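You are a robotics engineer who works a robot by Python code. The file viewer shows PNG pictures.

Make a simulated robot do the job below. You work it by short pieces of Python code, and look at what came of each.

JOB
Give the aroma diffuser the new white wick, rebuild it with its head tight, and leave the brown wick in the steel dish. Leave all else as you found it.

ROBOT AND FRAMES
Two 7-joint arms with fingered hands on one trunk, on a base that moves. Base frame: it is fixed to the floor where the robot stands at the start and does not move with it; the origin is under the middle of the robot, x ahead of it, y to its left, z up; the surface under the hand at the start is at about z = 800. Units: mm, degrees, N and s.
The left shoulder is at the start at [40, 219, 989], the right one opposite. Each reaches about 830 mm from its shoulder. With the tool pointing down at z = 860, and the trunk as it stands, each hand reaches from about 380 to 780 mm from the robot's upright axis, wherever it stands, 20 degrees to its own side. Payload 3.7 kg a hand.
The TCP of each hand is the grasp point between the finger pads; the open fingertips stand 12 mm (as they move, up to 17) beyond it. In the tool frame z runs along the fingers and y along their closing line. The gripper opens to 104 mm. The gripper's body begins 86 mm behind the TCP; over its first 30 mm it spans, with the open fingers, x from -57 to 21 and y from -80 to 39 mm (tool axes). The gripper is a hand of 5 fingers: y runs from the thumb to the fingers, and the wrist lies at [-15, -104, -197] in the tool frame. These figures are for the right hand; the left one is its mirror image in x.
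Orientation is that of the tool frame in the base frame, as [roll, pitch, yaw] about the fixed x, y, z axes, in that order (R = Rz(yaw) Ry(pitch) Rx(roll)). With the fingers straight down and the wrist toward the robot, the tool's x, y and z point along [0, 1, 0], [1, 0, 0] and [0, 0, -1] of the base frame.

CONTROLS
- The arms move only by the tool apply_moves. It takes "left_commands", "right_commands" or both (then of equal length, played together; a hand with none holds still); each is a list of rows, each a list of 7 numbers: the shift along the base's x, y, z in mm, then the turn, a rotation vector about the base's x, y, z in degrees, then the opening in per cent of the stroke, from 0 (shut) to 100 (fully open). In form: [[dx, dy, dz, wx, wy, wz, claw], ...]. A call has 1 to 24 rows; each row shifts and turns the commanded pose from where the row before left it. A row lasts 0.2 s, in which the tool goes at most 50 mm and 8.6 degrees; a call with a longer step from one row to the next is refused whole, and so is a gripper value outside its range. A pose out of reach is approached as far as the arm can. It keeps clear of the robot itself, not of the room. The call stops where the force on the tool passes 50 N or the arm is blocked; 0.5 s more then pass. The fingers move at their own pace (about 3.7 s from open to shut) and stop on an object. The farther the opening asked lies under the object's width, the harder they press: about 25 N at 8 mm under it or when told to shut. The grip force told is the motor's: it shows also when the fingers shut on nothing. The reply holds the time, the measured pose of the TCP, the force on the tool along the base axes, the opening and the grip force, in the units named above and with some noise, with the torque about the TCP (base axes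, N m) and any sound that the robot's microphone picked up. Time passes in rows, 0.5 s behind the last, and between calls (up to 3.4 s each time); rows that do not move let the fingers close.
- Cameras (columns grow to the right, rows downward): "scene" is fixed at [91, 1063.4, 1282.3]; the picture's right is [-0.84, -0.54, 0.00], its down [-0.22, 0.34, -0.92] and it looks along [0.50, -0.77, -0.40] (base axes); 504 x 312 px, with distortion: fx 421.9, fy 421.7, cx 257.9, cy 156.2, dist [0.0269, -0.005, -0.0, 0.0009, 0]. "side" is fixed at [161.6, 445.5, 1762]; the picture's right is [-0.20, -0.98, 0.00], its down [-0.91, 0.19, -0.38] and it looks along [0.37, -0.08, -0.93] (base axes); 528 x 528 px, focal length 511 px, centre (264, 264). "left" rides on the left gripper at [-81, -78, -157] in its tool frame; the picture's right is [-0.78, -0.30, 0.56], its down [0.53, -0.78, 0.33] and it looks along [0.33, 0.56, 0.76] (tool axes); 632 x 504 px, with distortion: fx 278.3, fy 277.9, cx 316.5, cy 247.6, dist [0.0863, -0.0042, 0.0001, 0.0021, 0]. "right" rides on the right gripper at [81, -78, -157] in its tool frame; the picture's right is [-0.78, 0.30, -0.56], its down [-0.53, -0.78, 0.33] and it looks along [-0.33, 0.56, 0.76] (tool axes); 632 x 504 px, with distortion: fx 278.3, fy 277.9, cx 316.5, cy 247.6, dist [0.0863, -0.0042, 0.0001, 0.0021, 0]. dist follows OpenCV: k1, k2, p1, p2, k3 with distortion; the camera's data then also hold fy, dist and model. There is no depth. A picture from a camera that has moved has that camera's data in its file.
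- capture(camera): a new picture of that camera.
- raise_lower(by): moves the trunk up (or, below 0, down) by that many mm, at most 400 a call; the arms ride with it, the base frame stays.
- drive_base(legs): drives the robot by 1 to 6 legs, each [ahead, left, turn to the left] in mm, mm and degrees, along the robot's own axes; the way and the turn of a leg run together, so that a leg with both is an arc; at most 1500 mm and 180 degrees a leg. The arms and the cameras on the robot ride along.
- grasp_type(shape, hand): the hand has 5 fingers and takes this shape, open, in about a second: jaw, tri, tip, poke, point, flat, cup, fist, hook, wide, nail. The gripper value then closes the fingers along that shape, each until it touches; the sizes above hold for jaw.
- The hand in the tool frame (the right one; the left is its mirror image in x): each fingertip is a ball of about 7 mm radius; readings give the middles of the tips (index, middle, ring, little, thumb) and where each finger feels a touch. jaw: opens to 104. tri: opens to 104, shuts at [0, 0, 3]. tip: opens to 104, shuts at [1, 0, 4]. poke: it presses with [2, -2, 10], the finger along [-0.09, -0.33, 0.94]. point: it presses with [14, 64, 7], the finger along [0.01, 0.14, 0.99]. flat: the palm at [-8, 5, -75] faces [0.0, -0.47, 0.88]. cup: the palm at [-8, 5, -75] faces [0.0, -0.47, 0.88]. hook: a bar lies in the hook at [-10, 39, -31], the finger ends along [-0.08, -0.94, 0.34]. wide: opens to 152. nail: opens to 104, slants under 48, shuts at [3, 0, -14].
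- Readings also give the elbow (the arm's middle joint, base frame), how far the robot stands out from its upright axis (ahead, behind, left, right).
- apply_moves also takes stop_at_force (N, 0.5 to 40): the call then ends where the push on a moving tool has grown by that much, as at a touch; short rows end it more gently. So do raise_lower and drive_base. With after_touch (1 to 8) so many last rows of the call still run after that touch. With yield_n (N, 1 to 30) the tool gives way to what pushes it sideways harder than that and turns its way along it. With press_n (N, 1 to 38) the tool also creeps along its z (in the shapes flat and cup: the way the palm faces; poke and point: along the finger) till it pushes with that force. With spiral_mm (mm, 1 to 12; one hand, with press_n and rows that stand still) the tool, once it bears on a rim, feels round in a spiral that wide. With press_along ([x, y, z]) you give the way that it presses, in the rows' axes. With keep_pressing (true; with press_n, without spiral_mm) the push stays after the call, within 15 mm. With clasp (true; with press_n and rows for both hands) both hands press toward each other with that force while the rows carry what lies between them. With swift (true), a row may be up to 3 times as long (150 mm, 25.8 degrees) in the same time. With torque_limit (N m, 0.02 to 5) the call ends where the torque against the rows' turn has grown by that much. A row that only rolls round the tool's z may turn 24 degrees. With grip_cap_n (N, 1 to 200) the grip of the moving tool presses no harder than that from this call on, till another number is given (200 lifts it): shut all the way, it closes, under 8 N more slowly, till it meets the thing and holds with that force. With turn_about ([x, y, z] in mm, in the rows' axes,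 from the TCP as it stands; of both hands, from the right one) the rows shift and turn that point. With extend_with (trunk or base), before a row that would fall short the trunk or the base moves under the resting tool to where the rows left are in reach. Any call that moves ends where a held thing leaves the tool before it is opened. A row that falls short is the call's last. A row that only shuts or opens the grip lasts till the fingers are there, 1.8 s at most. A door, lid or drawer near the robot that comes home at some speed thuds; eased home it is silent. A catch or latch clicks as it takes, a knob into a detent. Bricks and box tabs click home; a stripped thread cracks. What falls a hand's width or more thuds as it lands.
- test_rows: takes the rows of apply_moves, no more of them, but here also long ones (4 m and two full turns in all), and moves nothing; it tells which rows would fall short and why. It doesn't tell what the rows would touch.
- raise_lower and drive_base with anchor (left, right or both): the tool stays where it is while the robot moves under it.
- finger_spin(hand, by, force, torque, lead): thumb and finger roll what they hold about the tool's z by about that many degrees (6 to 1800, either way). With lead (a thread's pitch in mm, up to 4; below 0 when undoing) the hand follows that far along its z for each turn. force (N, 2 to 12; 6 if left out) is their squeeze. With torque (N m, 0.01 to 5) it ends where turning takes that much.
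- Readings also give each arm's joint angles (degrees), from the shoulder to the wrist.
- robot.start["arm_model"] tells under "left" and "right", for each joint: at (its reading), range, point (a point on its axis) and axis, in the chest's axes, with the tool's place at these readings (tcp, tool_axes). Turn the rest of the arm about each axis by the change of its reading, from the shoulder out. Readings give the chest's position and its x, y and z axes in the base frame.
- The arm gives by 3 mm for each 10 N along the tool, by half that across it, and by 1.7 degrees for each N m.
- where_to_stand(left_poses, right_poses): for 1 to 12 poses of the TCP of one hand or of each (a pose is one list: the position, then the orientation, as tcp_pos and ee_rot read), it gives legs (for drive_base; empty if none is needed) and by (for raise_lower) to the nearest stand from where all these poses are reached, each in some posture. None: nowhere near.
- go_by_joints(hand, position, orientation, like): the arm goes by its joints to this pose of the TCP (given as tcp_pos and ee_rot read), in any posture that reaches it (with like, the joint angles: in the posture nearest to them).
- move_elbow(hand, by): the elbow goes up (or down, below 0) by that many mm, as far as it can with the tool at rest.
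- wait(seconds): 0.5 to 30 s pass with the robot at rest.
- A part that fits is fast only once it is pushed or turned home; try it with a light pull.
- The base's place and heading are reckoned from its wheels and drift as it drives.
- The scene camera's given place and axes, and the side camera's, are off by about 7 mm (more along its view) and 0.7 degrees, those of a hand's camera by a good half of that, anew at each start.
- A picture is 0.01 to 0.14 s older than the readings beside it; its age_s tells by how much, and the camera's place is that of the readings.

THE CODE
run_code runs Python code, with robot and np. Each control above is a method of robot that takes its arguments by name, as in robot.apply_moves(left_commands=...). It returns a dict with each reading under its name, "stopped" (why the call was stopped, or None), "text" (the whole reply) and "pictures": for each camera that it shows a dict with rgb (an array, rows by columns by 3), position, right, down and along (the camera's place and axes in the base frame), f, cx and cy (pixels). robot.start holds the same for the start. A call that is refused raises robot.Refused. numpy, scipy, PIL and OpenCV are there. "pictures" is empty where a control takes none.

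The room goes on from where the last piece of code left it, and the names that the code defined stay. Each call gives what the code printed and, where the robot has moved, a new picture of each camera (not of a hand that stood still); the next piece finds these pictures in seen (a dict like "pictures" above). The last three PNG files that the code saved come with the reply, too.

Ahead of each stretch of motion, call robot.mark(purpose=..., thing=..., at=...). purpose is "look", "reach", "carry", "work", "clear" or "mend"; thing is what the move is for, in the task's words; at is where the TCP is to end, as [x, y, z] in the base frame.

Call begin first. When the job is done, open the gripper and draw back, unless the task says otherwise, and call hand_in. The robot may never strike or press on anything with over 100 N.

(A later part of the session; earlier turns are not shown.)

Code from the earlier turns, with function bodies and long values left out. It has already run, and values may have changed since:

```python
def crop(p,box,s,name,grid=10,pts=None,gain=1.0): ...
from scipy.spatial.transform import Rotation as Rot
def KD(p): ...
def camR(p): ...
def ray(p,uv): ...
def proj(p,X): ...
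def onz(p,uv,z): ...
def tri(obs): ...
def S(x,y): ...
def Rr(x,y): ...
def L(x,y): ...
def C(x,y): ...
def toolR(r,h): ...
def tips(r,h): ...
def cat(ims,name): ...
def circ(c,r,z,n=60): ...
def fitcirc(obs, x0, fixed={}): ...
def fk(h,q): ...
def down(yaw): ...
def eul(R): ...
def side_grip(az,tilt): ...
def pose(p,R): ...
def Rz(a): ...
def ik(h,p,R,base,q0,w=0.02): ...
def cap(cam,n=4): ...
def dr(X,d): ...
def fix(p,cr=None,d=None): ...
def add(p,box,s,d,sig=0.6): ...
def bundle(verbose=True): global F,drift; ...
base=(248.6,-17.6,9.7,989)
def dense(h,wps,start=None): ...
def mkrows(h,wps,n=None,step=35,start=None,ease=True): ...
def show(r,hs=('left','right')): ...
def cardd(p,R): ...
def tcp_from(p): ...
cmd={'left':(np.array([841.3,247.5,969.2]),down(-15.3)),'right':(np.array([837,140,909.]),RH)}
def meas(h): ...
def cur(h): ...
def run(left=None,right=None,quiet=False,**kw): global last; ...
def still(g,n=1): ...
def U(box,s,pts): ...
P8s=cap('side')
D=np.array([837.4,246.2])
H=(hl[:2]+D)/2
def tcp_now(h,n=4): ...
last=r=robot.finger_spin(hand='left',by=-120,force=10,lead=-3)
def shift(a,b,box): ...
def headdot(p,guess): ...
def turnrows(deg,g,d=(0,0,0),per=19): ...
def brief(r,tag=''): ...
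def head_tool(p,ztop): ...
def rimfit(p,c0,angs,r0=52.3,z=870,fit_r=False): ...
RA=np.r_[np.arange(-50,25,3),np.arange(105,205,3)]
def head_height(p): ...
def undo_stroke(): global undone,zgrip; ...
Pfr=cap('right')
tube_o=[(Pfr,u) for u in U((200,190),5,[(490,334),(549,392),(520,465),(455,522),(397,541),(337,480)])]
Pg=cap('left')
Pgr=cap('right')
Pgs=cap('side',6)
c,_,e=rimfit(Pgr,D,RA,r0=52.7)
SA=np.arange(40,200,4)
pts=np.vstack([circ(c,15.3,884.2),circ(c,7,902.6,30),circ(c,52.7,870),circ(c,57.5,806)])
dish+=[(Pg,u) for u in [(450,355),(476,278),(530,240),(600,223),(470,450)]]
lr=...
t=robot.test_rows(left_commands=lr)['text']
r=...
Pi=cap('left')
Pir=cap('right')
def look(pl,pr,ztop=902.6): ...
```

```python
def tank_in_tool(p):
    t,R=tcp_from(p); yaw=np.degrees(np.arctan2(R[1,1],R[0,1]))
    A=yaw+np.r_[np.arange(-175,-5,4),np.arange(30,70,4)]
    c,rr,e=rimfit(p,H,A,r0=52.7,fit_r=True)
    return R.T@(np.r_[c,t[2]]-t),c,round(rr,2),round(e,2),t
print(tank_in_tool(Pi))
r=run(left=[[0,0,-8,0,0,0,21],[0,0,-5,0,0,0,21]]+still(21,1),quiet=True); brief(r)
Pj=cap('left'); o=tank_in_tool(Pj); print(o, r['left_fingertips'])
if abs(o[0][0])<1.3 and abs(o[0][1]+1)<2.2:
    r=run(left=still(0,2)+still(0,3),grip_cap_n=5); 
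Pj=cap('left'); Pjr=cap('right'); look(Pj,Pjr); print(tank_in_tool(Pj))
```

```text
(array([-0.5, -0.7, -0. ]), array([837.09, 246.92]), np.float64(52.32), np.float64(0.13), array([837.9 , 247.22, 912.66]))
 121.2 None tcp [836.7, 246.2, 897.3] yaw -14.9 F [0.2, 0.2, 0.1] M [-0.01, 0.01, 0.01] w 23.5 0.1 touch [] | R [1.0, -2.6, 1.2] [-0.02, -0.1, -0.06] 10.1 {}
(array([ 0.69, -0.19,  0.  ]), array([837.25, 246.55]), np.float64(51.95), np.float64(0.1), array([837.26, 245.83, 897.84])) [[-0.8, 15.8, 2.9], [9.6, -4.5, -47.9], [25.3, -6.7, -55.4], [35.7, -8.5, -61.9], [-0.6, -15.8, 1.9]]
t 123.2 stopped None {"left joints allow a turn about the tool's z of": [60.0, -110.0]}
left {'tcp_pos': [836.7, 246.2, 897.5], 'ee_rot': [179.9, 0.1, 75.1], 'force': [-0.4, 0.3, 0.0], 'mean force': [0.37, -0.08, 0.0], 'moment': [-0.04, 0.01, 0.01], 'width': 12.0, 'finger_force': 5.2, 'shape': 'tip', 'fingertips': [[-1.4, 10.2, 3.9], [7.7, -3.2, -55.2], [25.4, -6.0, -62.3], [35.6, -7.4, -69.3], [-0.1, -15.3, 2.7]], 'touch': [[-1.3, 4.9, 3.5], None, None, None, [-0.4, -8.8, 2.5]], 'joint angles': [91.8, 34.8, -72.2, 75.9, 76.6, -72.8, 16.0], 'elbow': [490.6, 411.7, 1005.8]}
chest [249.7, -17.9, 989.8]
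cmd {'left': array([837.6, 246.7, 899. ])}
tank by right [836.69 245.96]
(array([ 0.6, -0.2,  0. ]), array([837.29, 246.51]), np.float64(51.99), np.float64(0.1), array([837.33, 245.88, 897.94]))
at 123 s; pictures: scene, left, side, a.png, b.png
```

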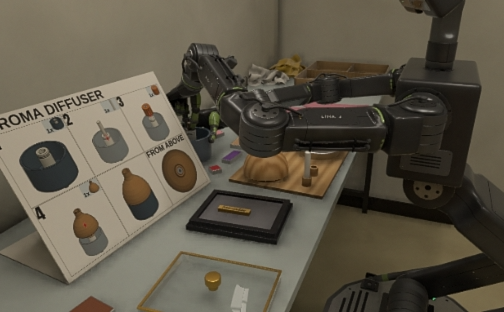

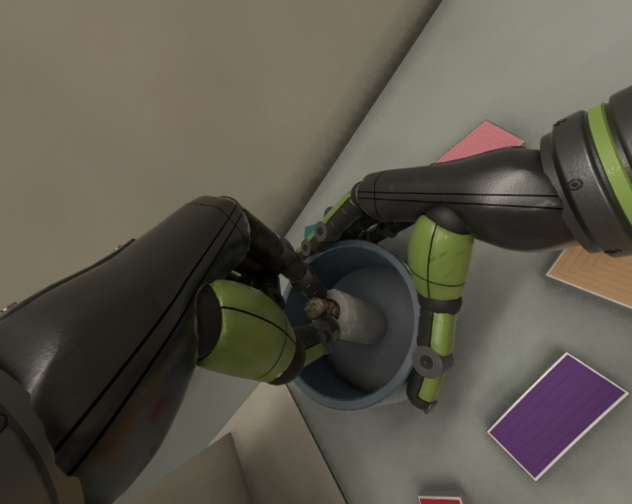

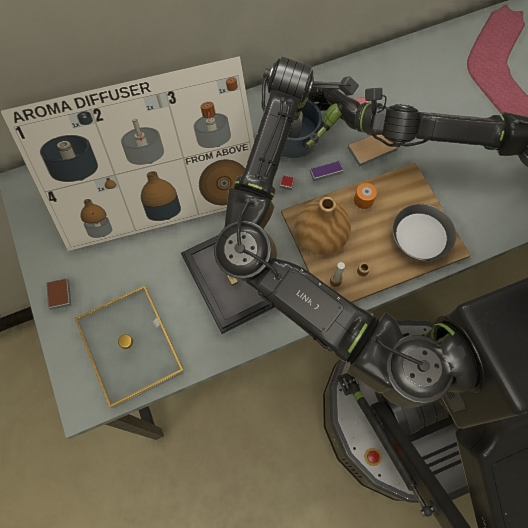

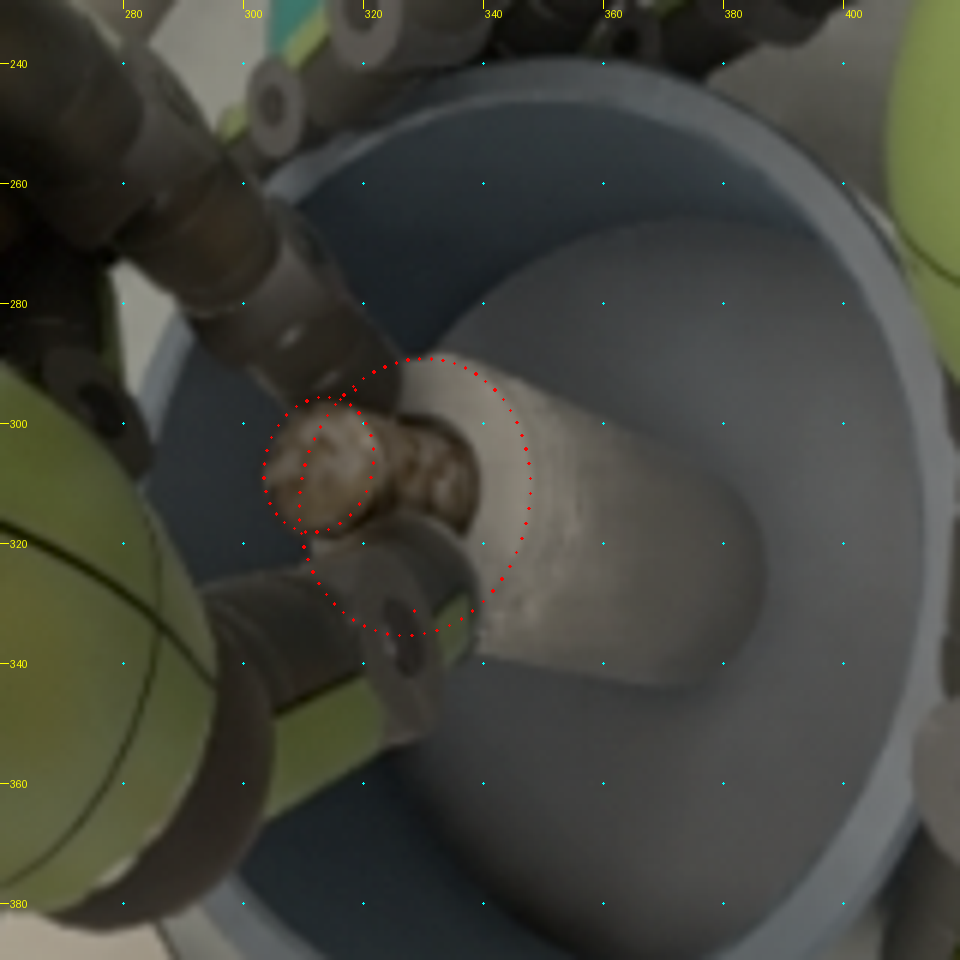

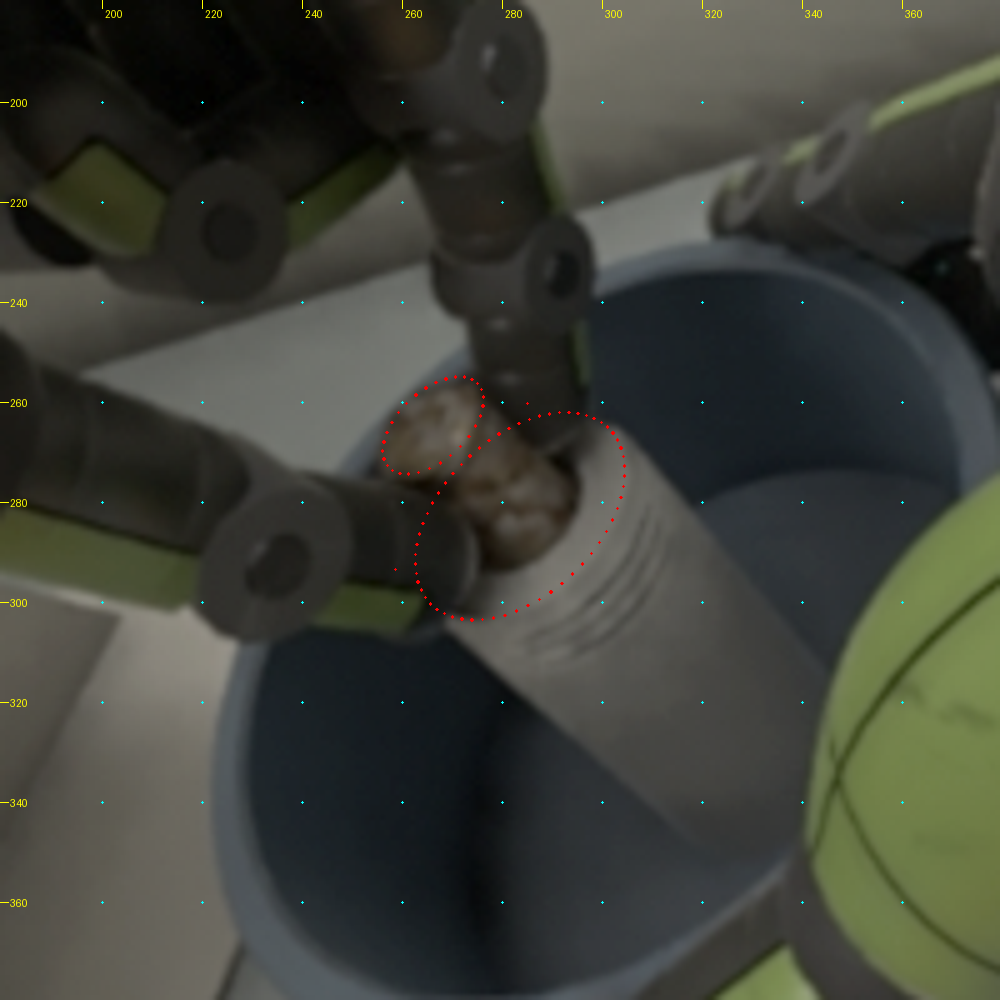

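```python
robot.mark(purpose='carry',thing='brown wick',at=[549,76,835])
r=run(left=[[0,0,4,0,0,0,0]]*3,stop_at_force=3,quiet=True); brief(r)
if r['stopped'] is None:
    r=run(left=[[0,0,8,0,0,0,0]]+[[0,0,12,0,0,0,0]]*4+[[0,0,8,0,0,0,0]],quiet=True); brief(r)
Pk=cap('left'); Pkr=cap('right'); Pkc=cap('scene'); print(tank_in_tool(Pk))
t,R=tcp_from(Pk); 
def wickpts(t,R,off=(-.8,-2),z0=-5,z1=82):
    return np.vstack([circ(off,6.6,z0,24),circ(off,6.6,z1,24)])@R.T+t
crop(Pk,(280,250,440,380),6,'a.png',20,proj(fix(Pk),wickpts(t,R)),1.4)
crop(Pkr,(60,80,340,330),4,'b.png',20,proj(fix(Pkr),wickpts(t,R)),1.4)
def tilted(yaw,tilt): return down(yaw)@Rot.from_euler('y',-tilt,degrees=True).as_matrix()
for yaw,tl in[(-20,30),(-20,40),(-30,40),(-35,45)]:
    R=tilted(yaw,tl); xd=down(yaw)[:,0]; p=np.array([537,47,835.])+xd*33
    q,e,pts=ik('left',p,R,base,np.array([90,45,-70,130,85,-55,30.])); print(yaw,tl,R[:,2],q.round(),round(e,1),'elbow',pts[3].round(),'wrist',pts[5].round(),'cam',(p+R@[-81,-78,-157]).round(),'edge',(p+R@[58,10,-55]).round(),(p+R@[58,-20,-100]).round())
```

```text
124.3 None tcp [837.8, 246.3, 909.4] yaw -14.9 F [-0.3, -0.2, 0.0] M [-0.02, -0.01, 0.0] w 12.0 4.7 touch [[-1.4, 4.7, 4.3], [-0.5, -8.5, 2.2]] | R [1.2, -2.4, 1.3] [-0.03, -0.15, -0.04] 10.2 {}
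 125.9 None tcp [837.9, 245.3, 973.8] yaw -14.9 F [2.0, 1.2, 0.2] M [-0.01, 0.02, -0.01] w 12.0 5.2 touch [[-0.8, 4.9, 4.3], [-1.1, -9.3, 1.8]] | R [2.9, -3.2, 1.1] [0.04, -0.11, -0.08] 10.2 {}
(array([-0.54,  0.49,  0.  ]), array([836.98, 245.97]), np.float64(51.85), np.float64(0.1), array([836.65, 246.62, 974.26]))
-20 30 [-0.17 -0.47 -0.87] [ 81.  59. -77. 141.  74. -53.  67.] 3.7 elbow [385. 490. 965.] wrist [493. 219. 999.] cam [ 478.  113. 1011.] edge [584. 148. 854.] [564. 179. 893.]
-20 40 [-0.22 -0.6  -0.77] [ 73.  63. -75. 139.  80. -44.  61.] 0.0 elbow [357. 500. 949.] wrist [497. 244. 976.] cam [ 488.  141. 1007.] edge [585. 150. 840.] [567. 187. 874.]
-30 40 [-0.32 -0.56 -0.77] [ 74.  60. -75. 132.  96. -44.  41.] 0.0 elbow [374. 493. 948.] wrist [532. 248. 976.] cam [ 505.  148. 1007.] edge [602. 140. 840.] [591. 180. 874.]
-35 45 [-0.41 -0.58 -0.71] [ 70.  58. -72. 126. 107. -46.  28.] 0.0 elbow [379. 489. 934.] wrist [556. 257. 964.] cam [ 523.  163. 1003.] edge [610. 134. 833.] [604. 177. 865.]
at 126 s; pictures: scene, left, side, a.png, b.png
```

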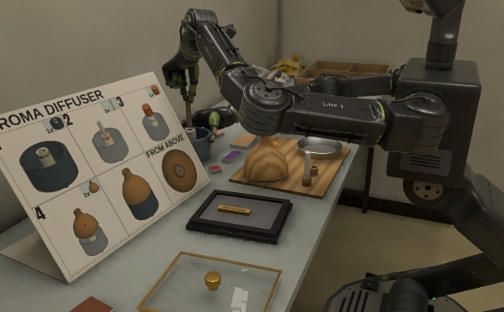

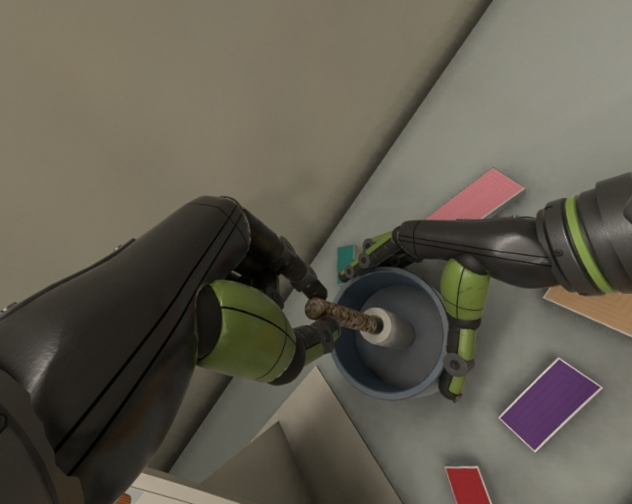

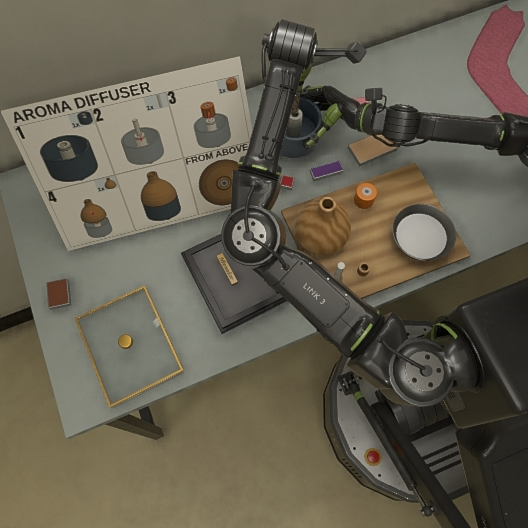

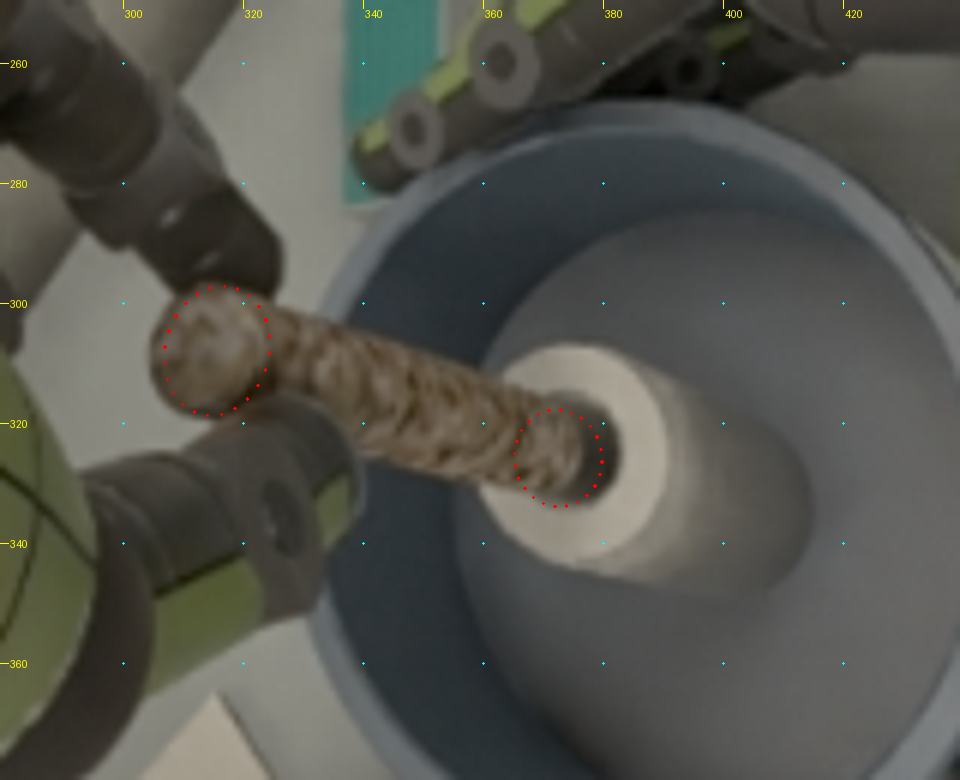

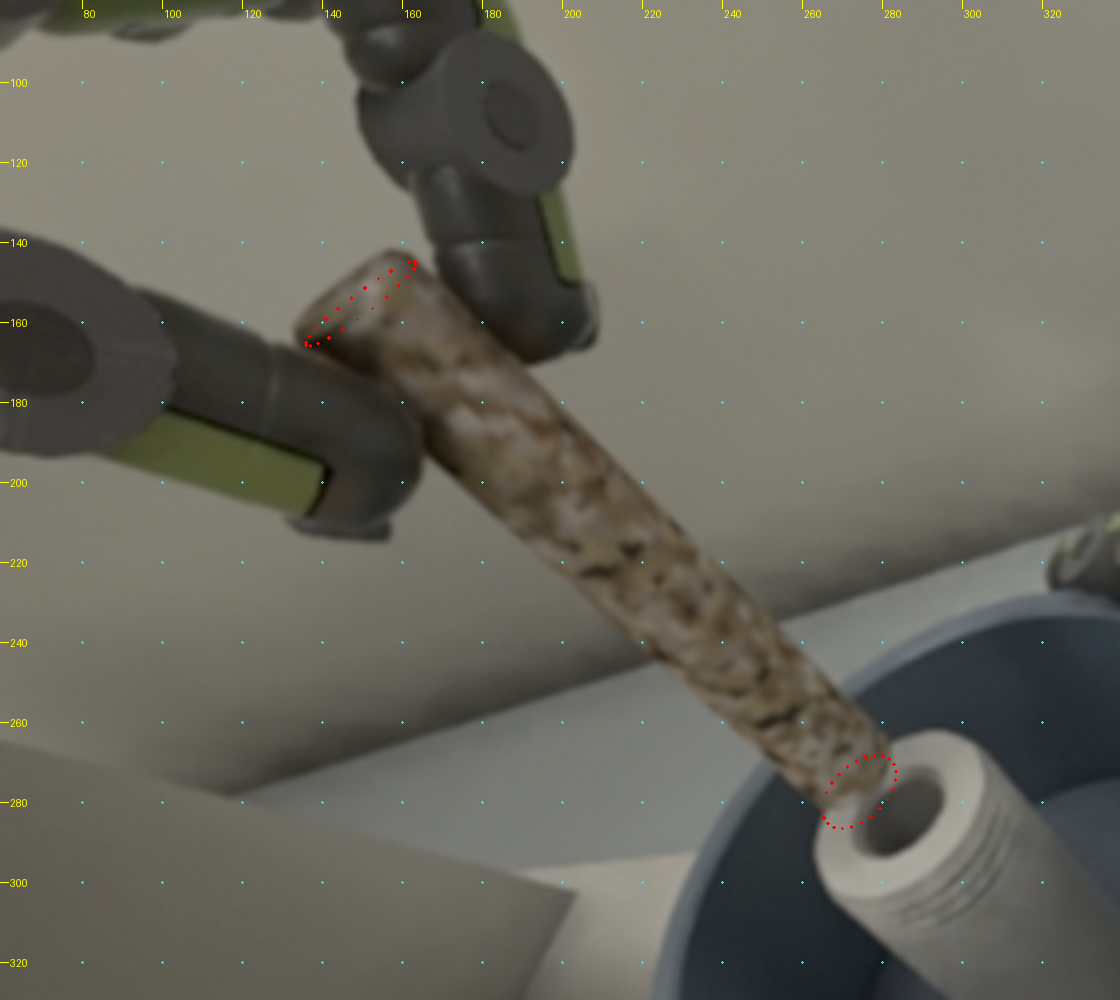

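```python
YW=-25; TL=35
Rt=tilted(YW,TL); xd=down(YW)[:,0]; DC=np.array([533,48,0.])
def lay(th): 
    t=np.radians(th); return DC+xd*(-41+76*np.sin(t))+[0,0,810.5+76*np.cos(t)+6.5*np.sin(t)]-Rt@[0,-2,3]
lr=mkrows('left',[([800,246,1000],down(-15)),([705,235,1002],tilted(-18,5)),([635,160,990],tilted(-22,18)),([555,70,935],tilted(YW,32)),(lay(35)+[0,0,7],Rt)],step=33)
lr2=mkrows('left',[(lay(35),Rt),(lay(50),Rt),(lay(62),Rt),(lay(74),Rt)],n=8,start=(lay(35)+[0,0,7],Rt))
print(lay(35),lay(74))
t=robot.test_rows(left_commands=lr+lr2)['text'] if len(lr+lr2)<=24 else robot.test_rows(left_commands=lr+[list(np.sum(lr2,0)[:6])+[0]])['text']; print(t)
if t.startswith('every'):
    r=run(left=lr); brief(r)
Pl=cap('left'); t_,R_=tcp_from(Pl)
crop(Pl,(250,200,500,440),4,'a.png',20,proj(fix(Pl),np.vstack([wickpts(t_,R_,z1=79),circ([537,47],52,810.5),circ([537,47],64,834.7)])),1.2)
```

```text
[536.64  51.06 878.94] [549.09  77.77 840.15]
every row is in reach
left fingertips at the last pose, as now bent (base frame): [[557.0, 70.0, 837.0], [563.0, 114.0, 882.0], [569.0, 131.0, 878.0], [574.0, 143.0, 875.0], [535.0, 82.0, 837.0]]
t 130.0 stopped None {"left joints allow a turn about the tool's z of": [230.0, -160.0]}
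left {'tcp_pos': [536.8, 50.2, 885.7], 'ee_rot': [-179.9, 35.0, 65.1], 'force': [0.3, -0.2, -0.4], 'moment': [0.01, 0.01, -0.01], 'width': 13.6, 'finger_force': 5.2, 'shape': 'tip', 'fingertips': [[-2.5, 10.1, 4.6], [8.4, -3.0, -57.1], [24.9, -4.9, -63.9], [36.8, -6.0, -68.7], [-1.2, -14.9, 2.5]], 'touch': [[-1.7, 5.3, 4.4], None, None, None, [-0.8, -9.3, 2.0]], 'joint angles': [79.6, 52.9, -65.0, 139.6, 85.9, -58.1, 65.9], 'elbow': [411.6, 475.3, 959.2]}
chest [249.1, -17.5, 987.3]
cmd {'left': array([536.64,  51.06, 885.94])}
 130.0 None tcp [536.8, 50.2, 885.7] yaw -24.9 F [0.3, -0.2, -0.4] M [0.01, 0.01, -0.01] w 13.6 5.2 touch [[-1.7, 5.3, 4.4], [-0.8, -9.3, 2.0]] | R [1.4, -2.5, 1.5] [0.04, -0.12, -0.05] 10.1 {}
at 130 s; pictures: scene, left, side, a.png
```

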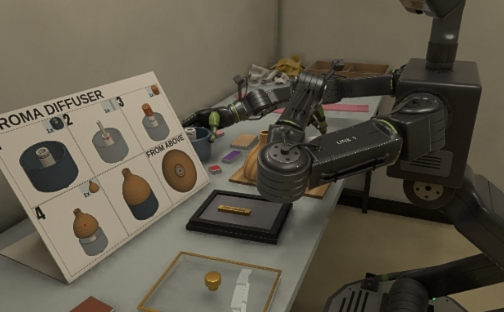

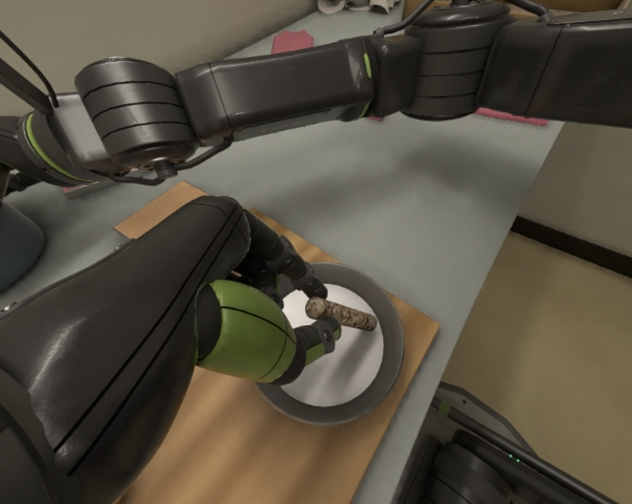

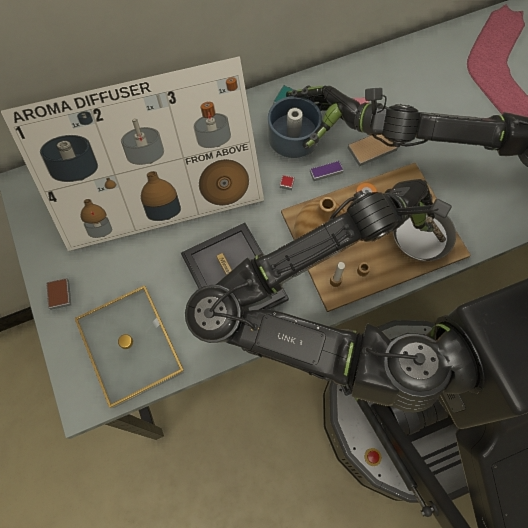

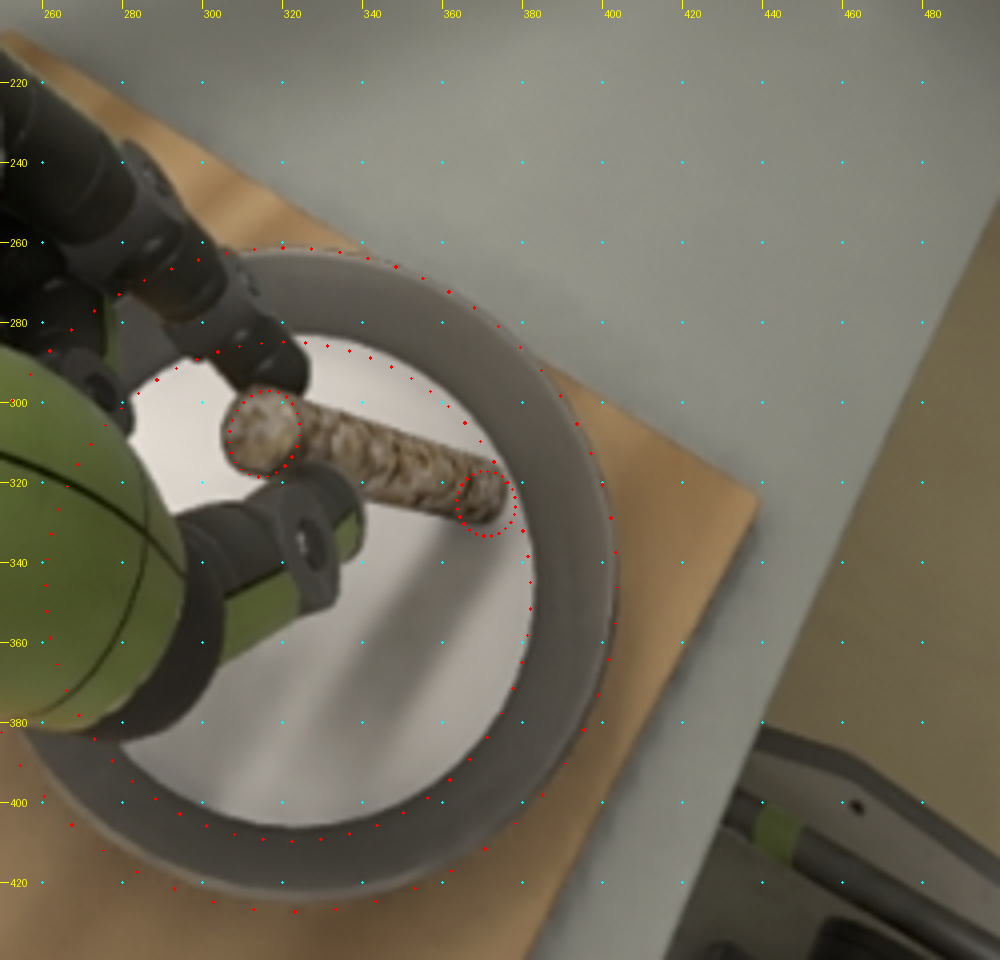

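```python
lr2=mkrows('left',[(lay(35),Rt),(lay(50),Rt),(lay(62),Rt),(lay(76),Rt)],n=10)
r=run(left=lr2,stop_at_force=3,quiet=True); brief(r)
Pl=cap('left'); t_,R_=tcp_from(Pl)
crop(Pl,(200,200,450,440),4,'a.png',20,proj(fix(Pl),np.vstack([circ([538.5,46],52,810.5),circ([538.5,46],64,834.7)])),1.2)
```

```text
133.0 None tcp [550.2, 76.6, 836.5] yaw -24.9 F [1.2, 0.0, 0.4] M [0.0, 0.03, -0.04] w 12.0 5.1 touch [[-1.2, 5.9, 3.5], [-0.4, -8.2, 3.4]] | R [1.9, -3.4, 0.7] [0.03, -0.15, -0.04] 9.9 {}
at 133 s; pictures: scene, left, side, a.png
```

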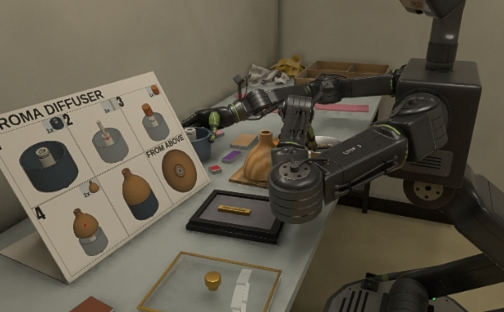

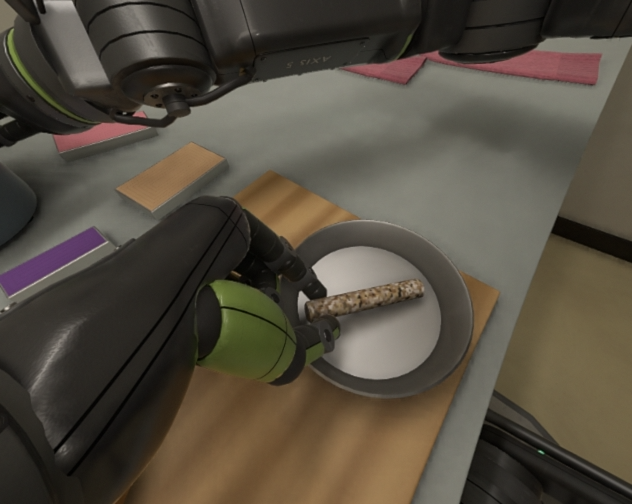

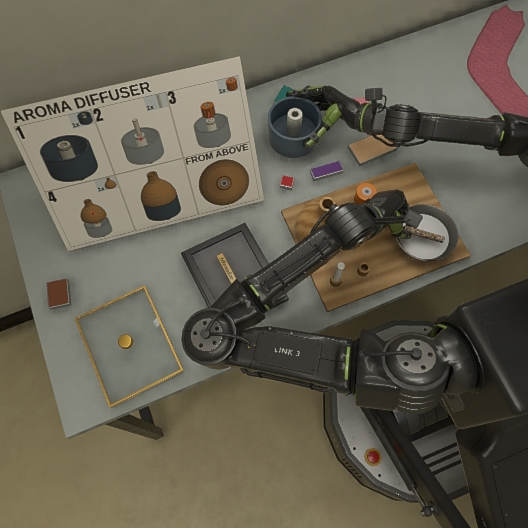

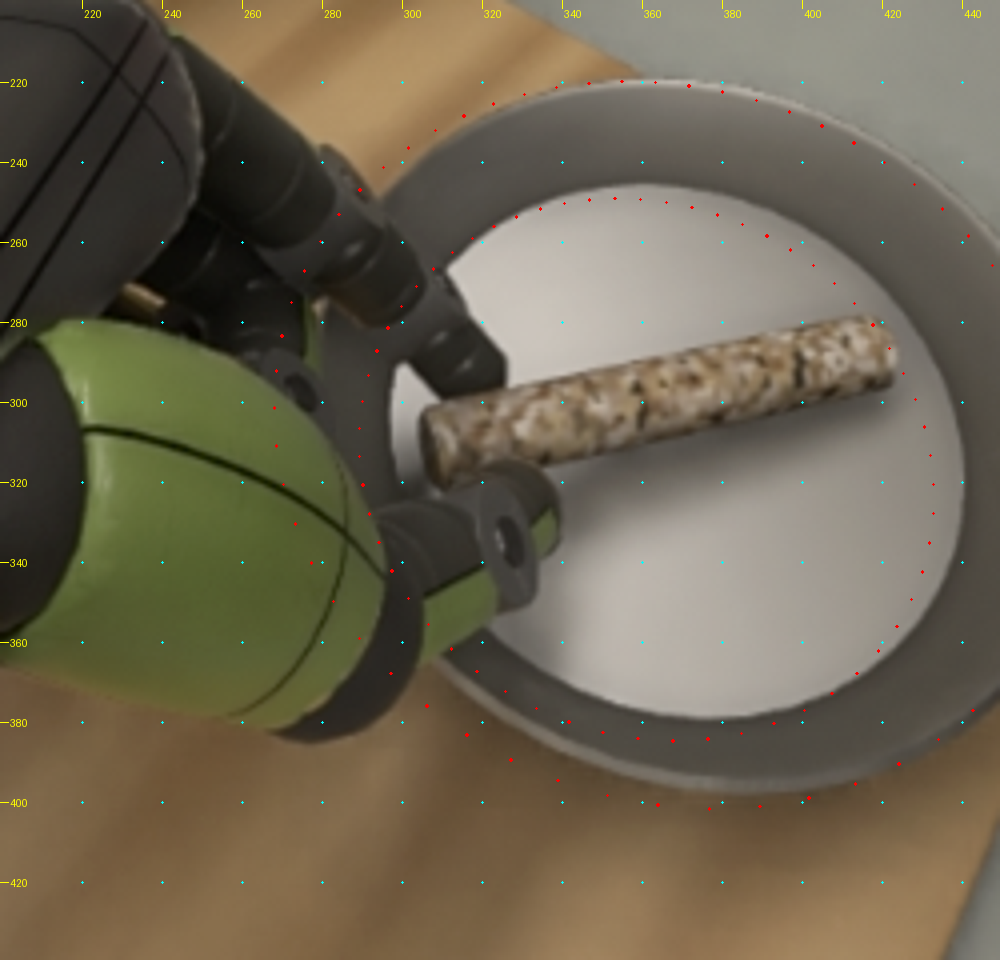

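```python
robot.mark(purpose='clear',thing='brown wick',at=[548,80,880])
r=run(left=still(28,1),quiet=True); brief(r)
W=F['wicktop']; RW=down(-70); Wt=W-RW@[-.8,-2,0]; print(W,Wt)
robot.mark(purpose='reach',thing='white wick',at=[Wt[0],Wt[1],890])
lr=mkrows('left',[([547,82,885],tilted(-28,32)),([515,150,945],tilted(-48,15)),([480,235,935],down(-68)),([Wt[0],Wt[1],908],RW)],step=35)+still(28,1)
t=robot.test_rows(left_commands=lr+[[0,0,-22,0,0,0,28]])['text']; print(t)
if t.startswith('every'):
    r=run(left=lr); brief(r)
Pm=cap('left'); Pmc=cap('scene',6); Pms=cap('side',6)
T4=tips(last,'left')[[0,4]]
pts=np.vstack([circ(W,6.6,W[2],30),circ(W,12.3,832,30),circ(F['sock'],11.5,832,30),T4])
crop(Pm,(280,220,460,380),6,'a.png',20,proj(fix(Pm),pts),1.2)
crop(Pmc,(270,120,345,195),12,'b.png',10,proj(fix(Pmc),np.vstack([T4,W])),1.4)
```

```text
134.3 None tcp [550.0, 76.4, 836.5] yaw -24.9 F [-0.26, 0.09, -0.15] M [0.0, -0.02, 0.03] w 28.4 0.0 touch [] | R [1.9, -4.2, 2.3] [0.06, -0.14, -0.03] 9.8 {}
[477.07 243.54 894.82] [478.5  241.94 894.82]
every row is in reach
left fingertips at the last pose, as now bent (base frame): [[486.0, 220.0, 882.0], [486.0, 248.0, 934.0], [500.0, 257.0, 943.0], [510.0, 262.0, 949.0], [472.0, 262.0, 882.0]]
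t 137.2 stopped None {"left joints allow a turn about the tool's z of": [180.0, -30.0]}
left {'tcp_pos': [479.9, 240.6, 908.1], 'ee_rot': [179.8, 0.2, 19.9], 'force': [-0.5, -0.4, 0.2], 'moment': [-0.02, 0.03, 0.01], 'width': 28.4, 'finger_force': 0.1, 'shape': 'tip', 'fingertips': [[0.0, 22.2, 5.0], [8.1, -4.2, -46.7], [25.6, -6.9, -55.3], [36.2, -8.3, -62.3], [-0.1, -22.4, 3.1]], 'joint angles': [76.5, 82.0, -46.8, 134.1, 125.2, -78.2, -22.9], 'elbow': [258.6, 522.3, 987.9]}
chest [248.8, -18.4, 987.9]
cmd {'left': array([478.5 , 241.94, 908.  ])}
 137.2 None tcp [479.9, 240.6, 908.1] yaw -70.1 F [-0.5, -0.4, 0.2] M [-0.02, 0.03, 0.01] w 28.4 0.1 touch [] | R [2.4, -3.5, 2.5] [0.02, -0.13, -0.03] 9.6 {}
at 137 s; pictures: scene, left, side, a.png, b.png
```

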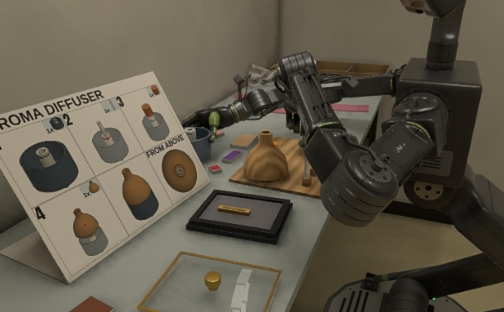

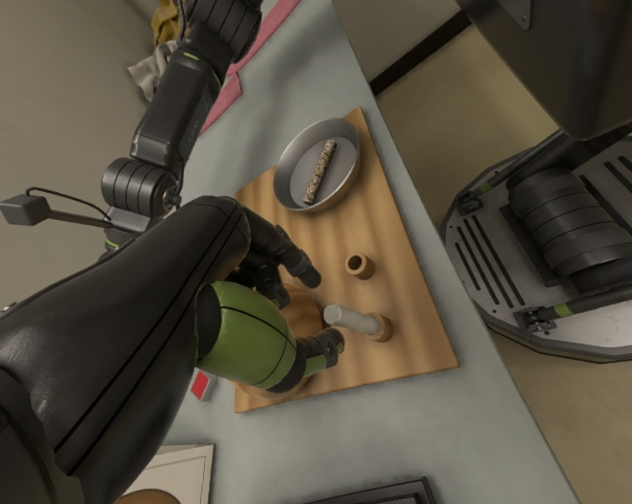

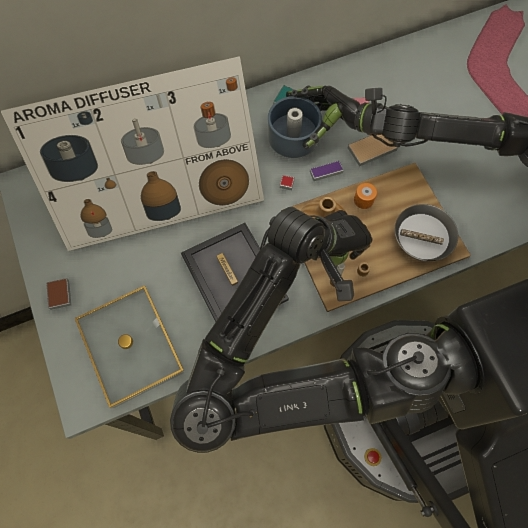

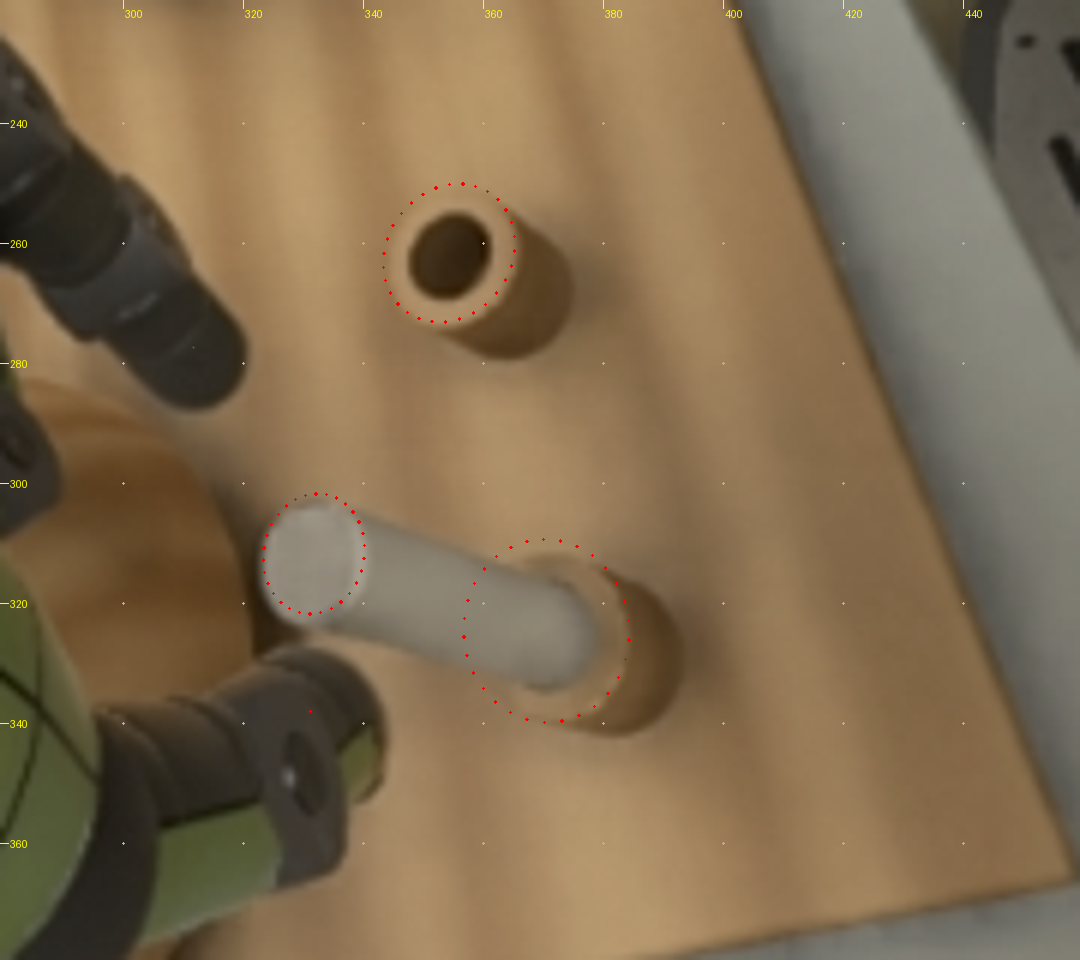

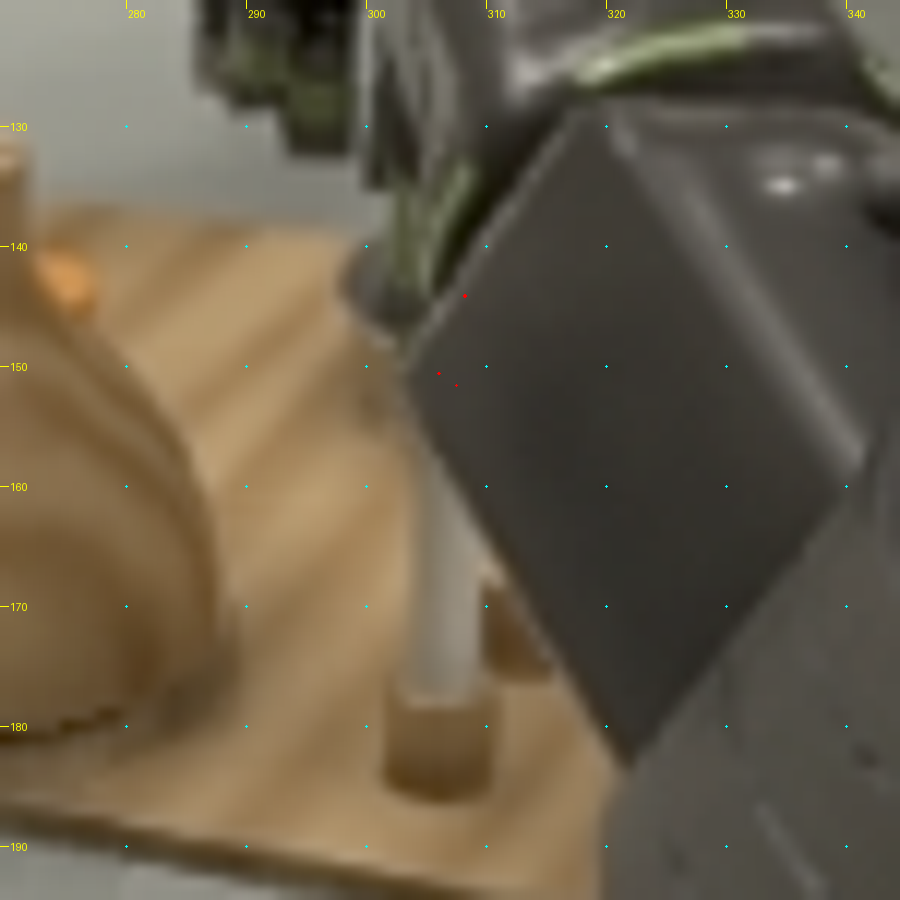

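```python
def in_tool(p,uv,zt):
    t,R=tcp_from(p); o,d=ray(fix(p),uv); o=R.T@(o-t); d=R.T@d; return o+d*(zt-o[2])/d[2]
ref=in_tool(Pk,(314.7,307.8),-5); t_,R_=tcp_from(Pm)
w=in_tool(Pm,(331.75,313.6),908.1-W[2]); print(ref,w,t_)
d=R_@np.r_[(w-ref)[:2],0]; print('needed',d,'cmd-meas',cmd['left'][0]-t_)
tgt=(t_+meas('left')[0])/2+d; tgt=tgt*.5+.5*(cmd['left'][0]+d); print(tgt)
lr=mkrows('left',[([tgt[0],tgt[1],890.3],RW,21)],n=3)+still(21,1)
r=run(left=lr,quiet=True); brief(r); print(r['left_fingertips'])
Pn=cap('left'); t_,R_=tcp_from(Pn)
crop(Pn,(280,250,420,370),7,'a.png',20,proj(fix(Pn),np.vstack([wickpts(t_,R_,ref[:2],z1=58),tips(last,'left')[[0,4]]])),1.2)
```

```text
[-0.27 -1.7  -5.  ] [-1.28 -2.99 13.28] [479.02 242.59 908.6 ]
needed [-1.38  0.86  0.  ] cmd-meas [-0.52 -0.65 -0.6 ]
[477.6  242.63 908.18]
 138.4 None tcp [478.2, 240.4, 888.7] yaw -70.0 F [1.0, -0.9, 0.1] M [-0.01, 0.02, -0.04] w 20.9 0.2 touch [[0.2, 6.5, 3.3], [-1.0, -6.1, 1.8]] | R [1.9, -2.4, 1.3] [0.07, -0.14, -0.02] 9.9 {}
[[-0.4, 14.1, 2.9], [8.4, -4.2, -50.8], [25.5, -6.5, -59.3], [38.0, -7.3, -65.2], [-1.5, -13.6, 1.7]]
at 138 s; pictures: scene, left, side, a.png
```

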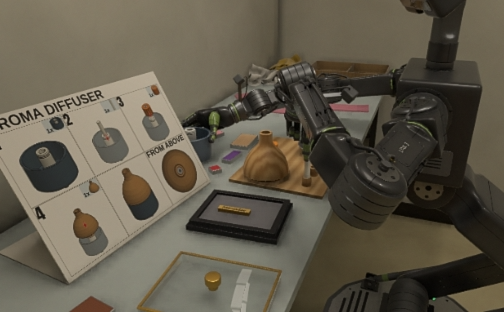

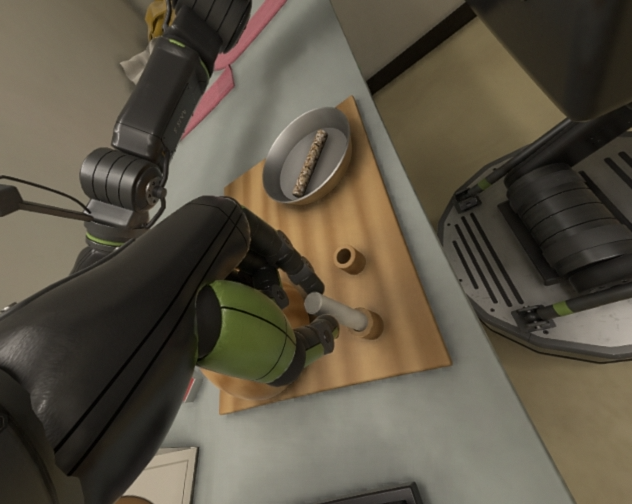

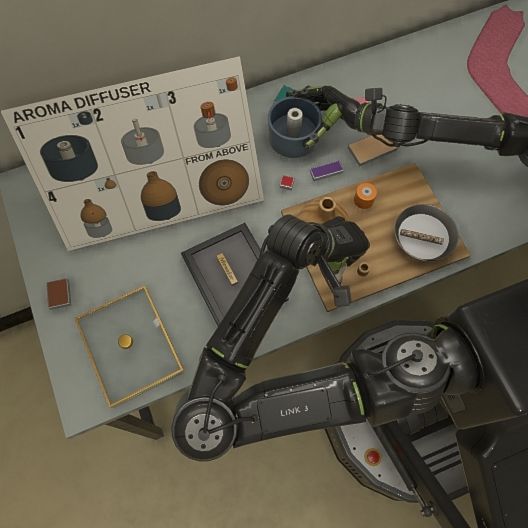

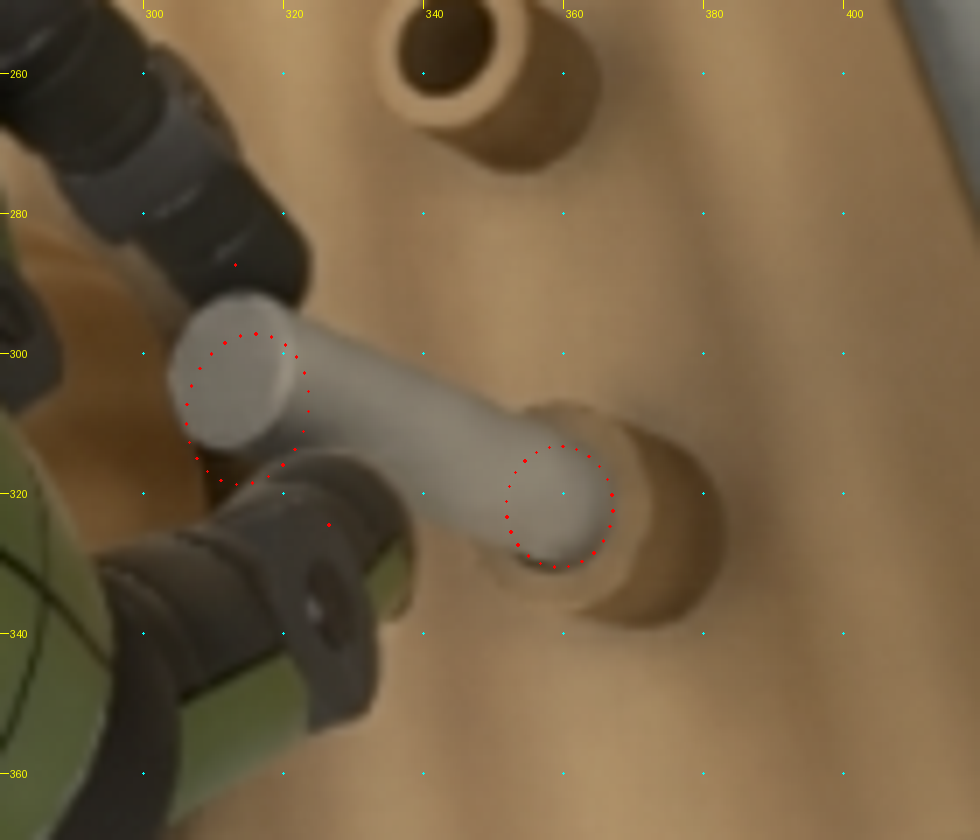

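```python
r=run(left=[[-0.8,2.2,0.8,0,0,0,21]]+still(0,2)+still(0,2),grip_cap_n=5,quiet=True); brief(r); print(r['left_fingertips'])
Pn=cap('left'); t_,R_=tcp_from(Pn)
crop(Pn,(280,250,420,370),7,'a.png',20,proj(fix(Pn),np.vstack([wickpts(t_,R_,ref[:2],z1=58),tips(last,'left')[[0,4]]])),1.2)
```

```text
140.3 None tcp [479.0, 244.2, 889.5] yaw -70.0 F [-0.15, -0.22, 0.46] M [0.01, 0.0, -0.04] w 7.6 5.1 touch [[-0.4, 6.7, 5.0], [-0.1, -7.4, 2.8]] | R [2.0, -3.4, 2.2] [0.03, -0.17, -0.04] 10.4 {}
[[-1.2, 11.0, 5.7], [7.7, -2.8, -54.7], [24.0, -6.5, -63.1], [36.2, -7.5, -68.3], [-0.3, -12.8, 3.5]]
at 140 s; pictures: scene, left, side, a.png
```

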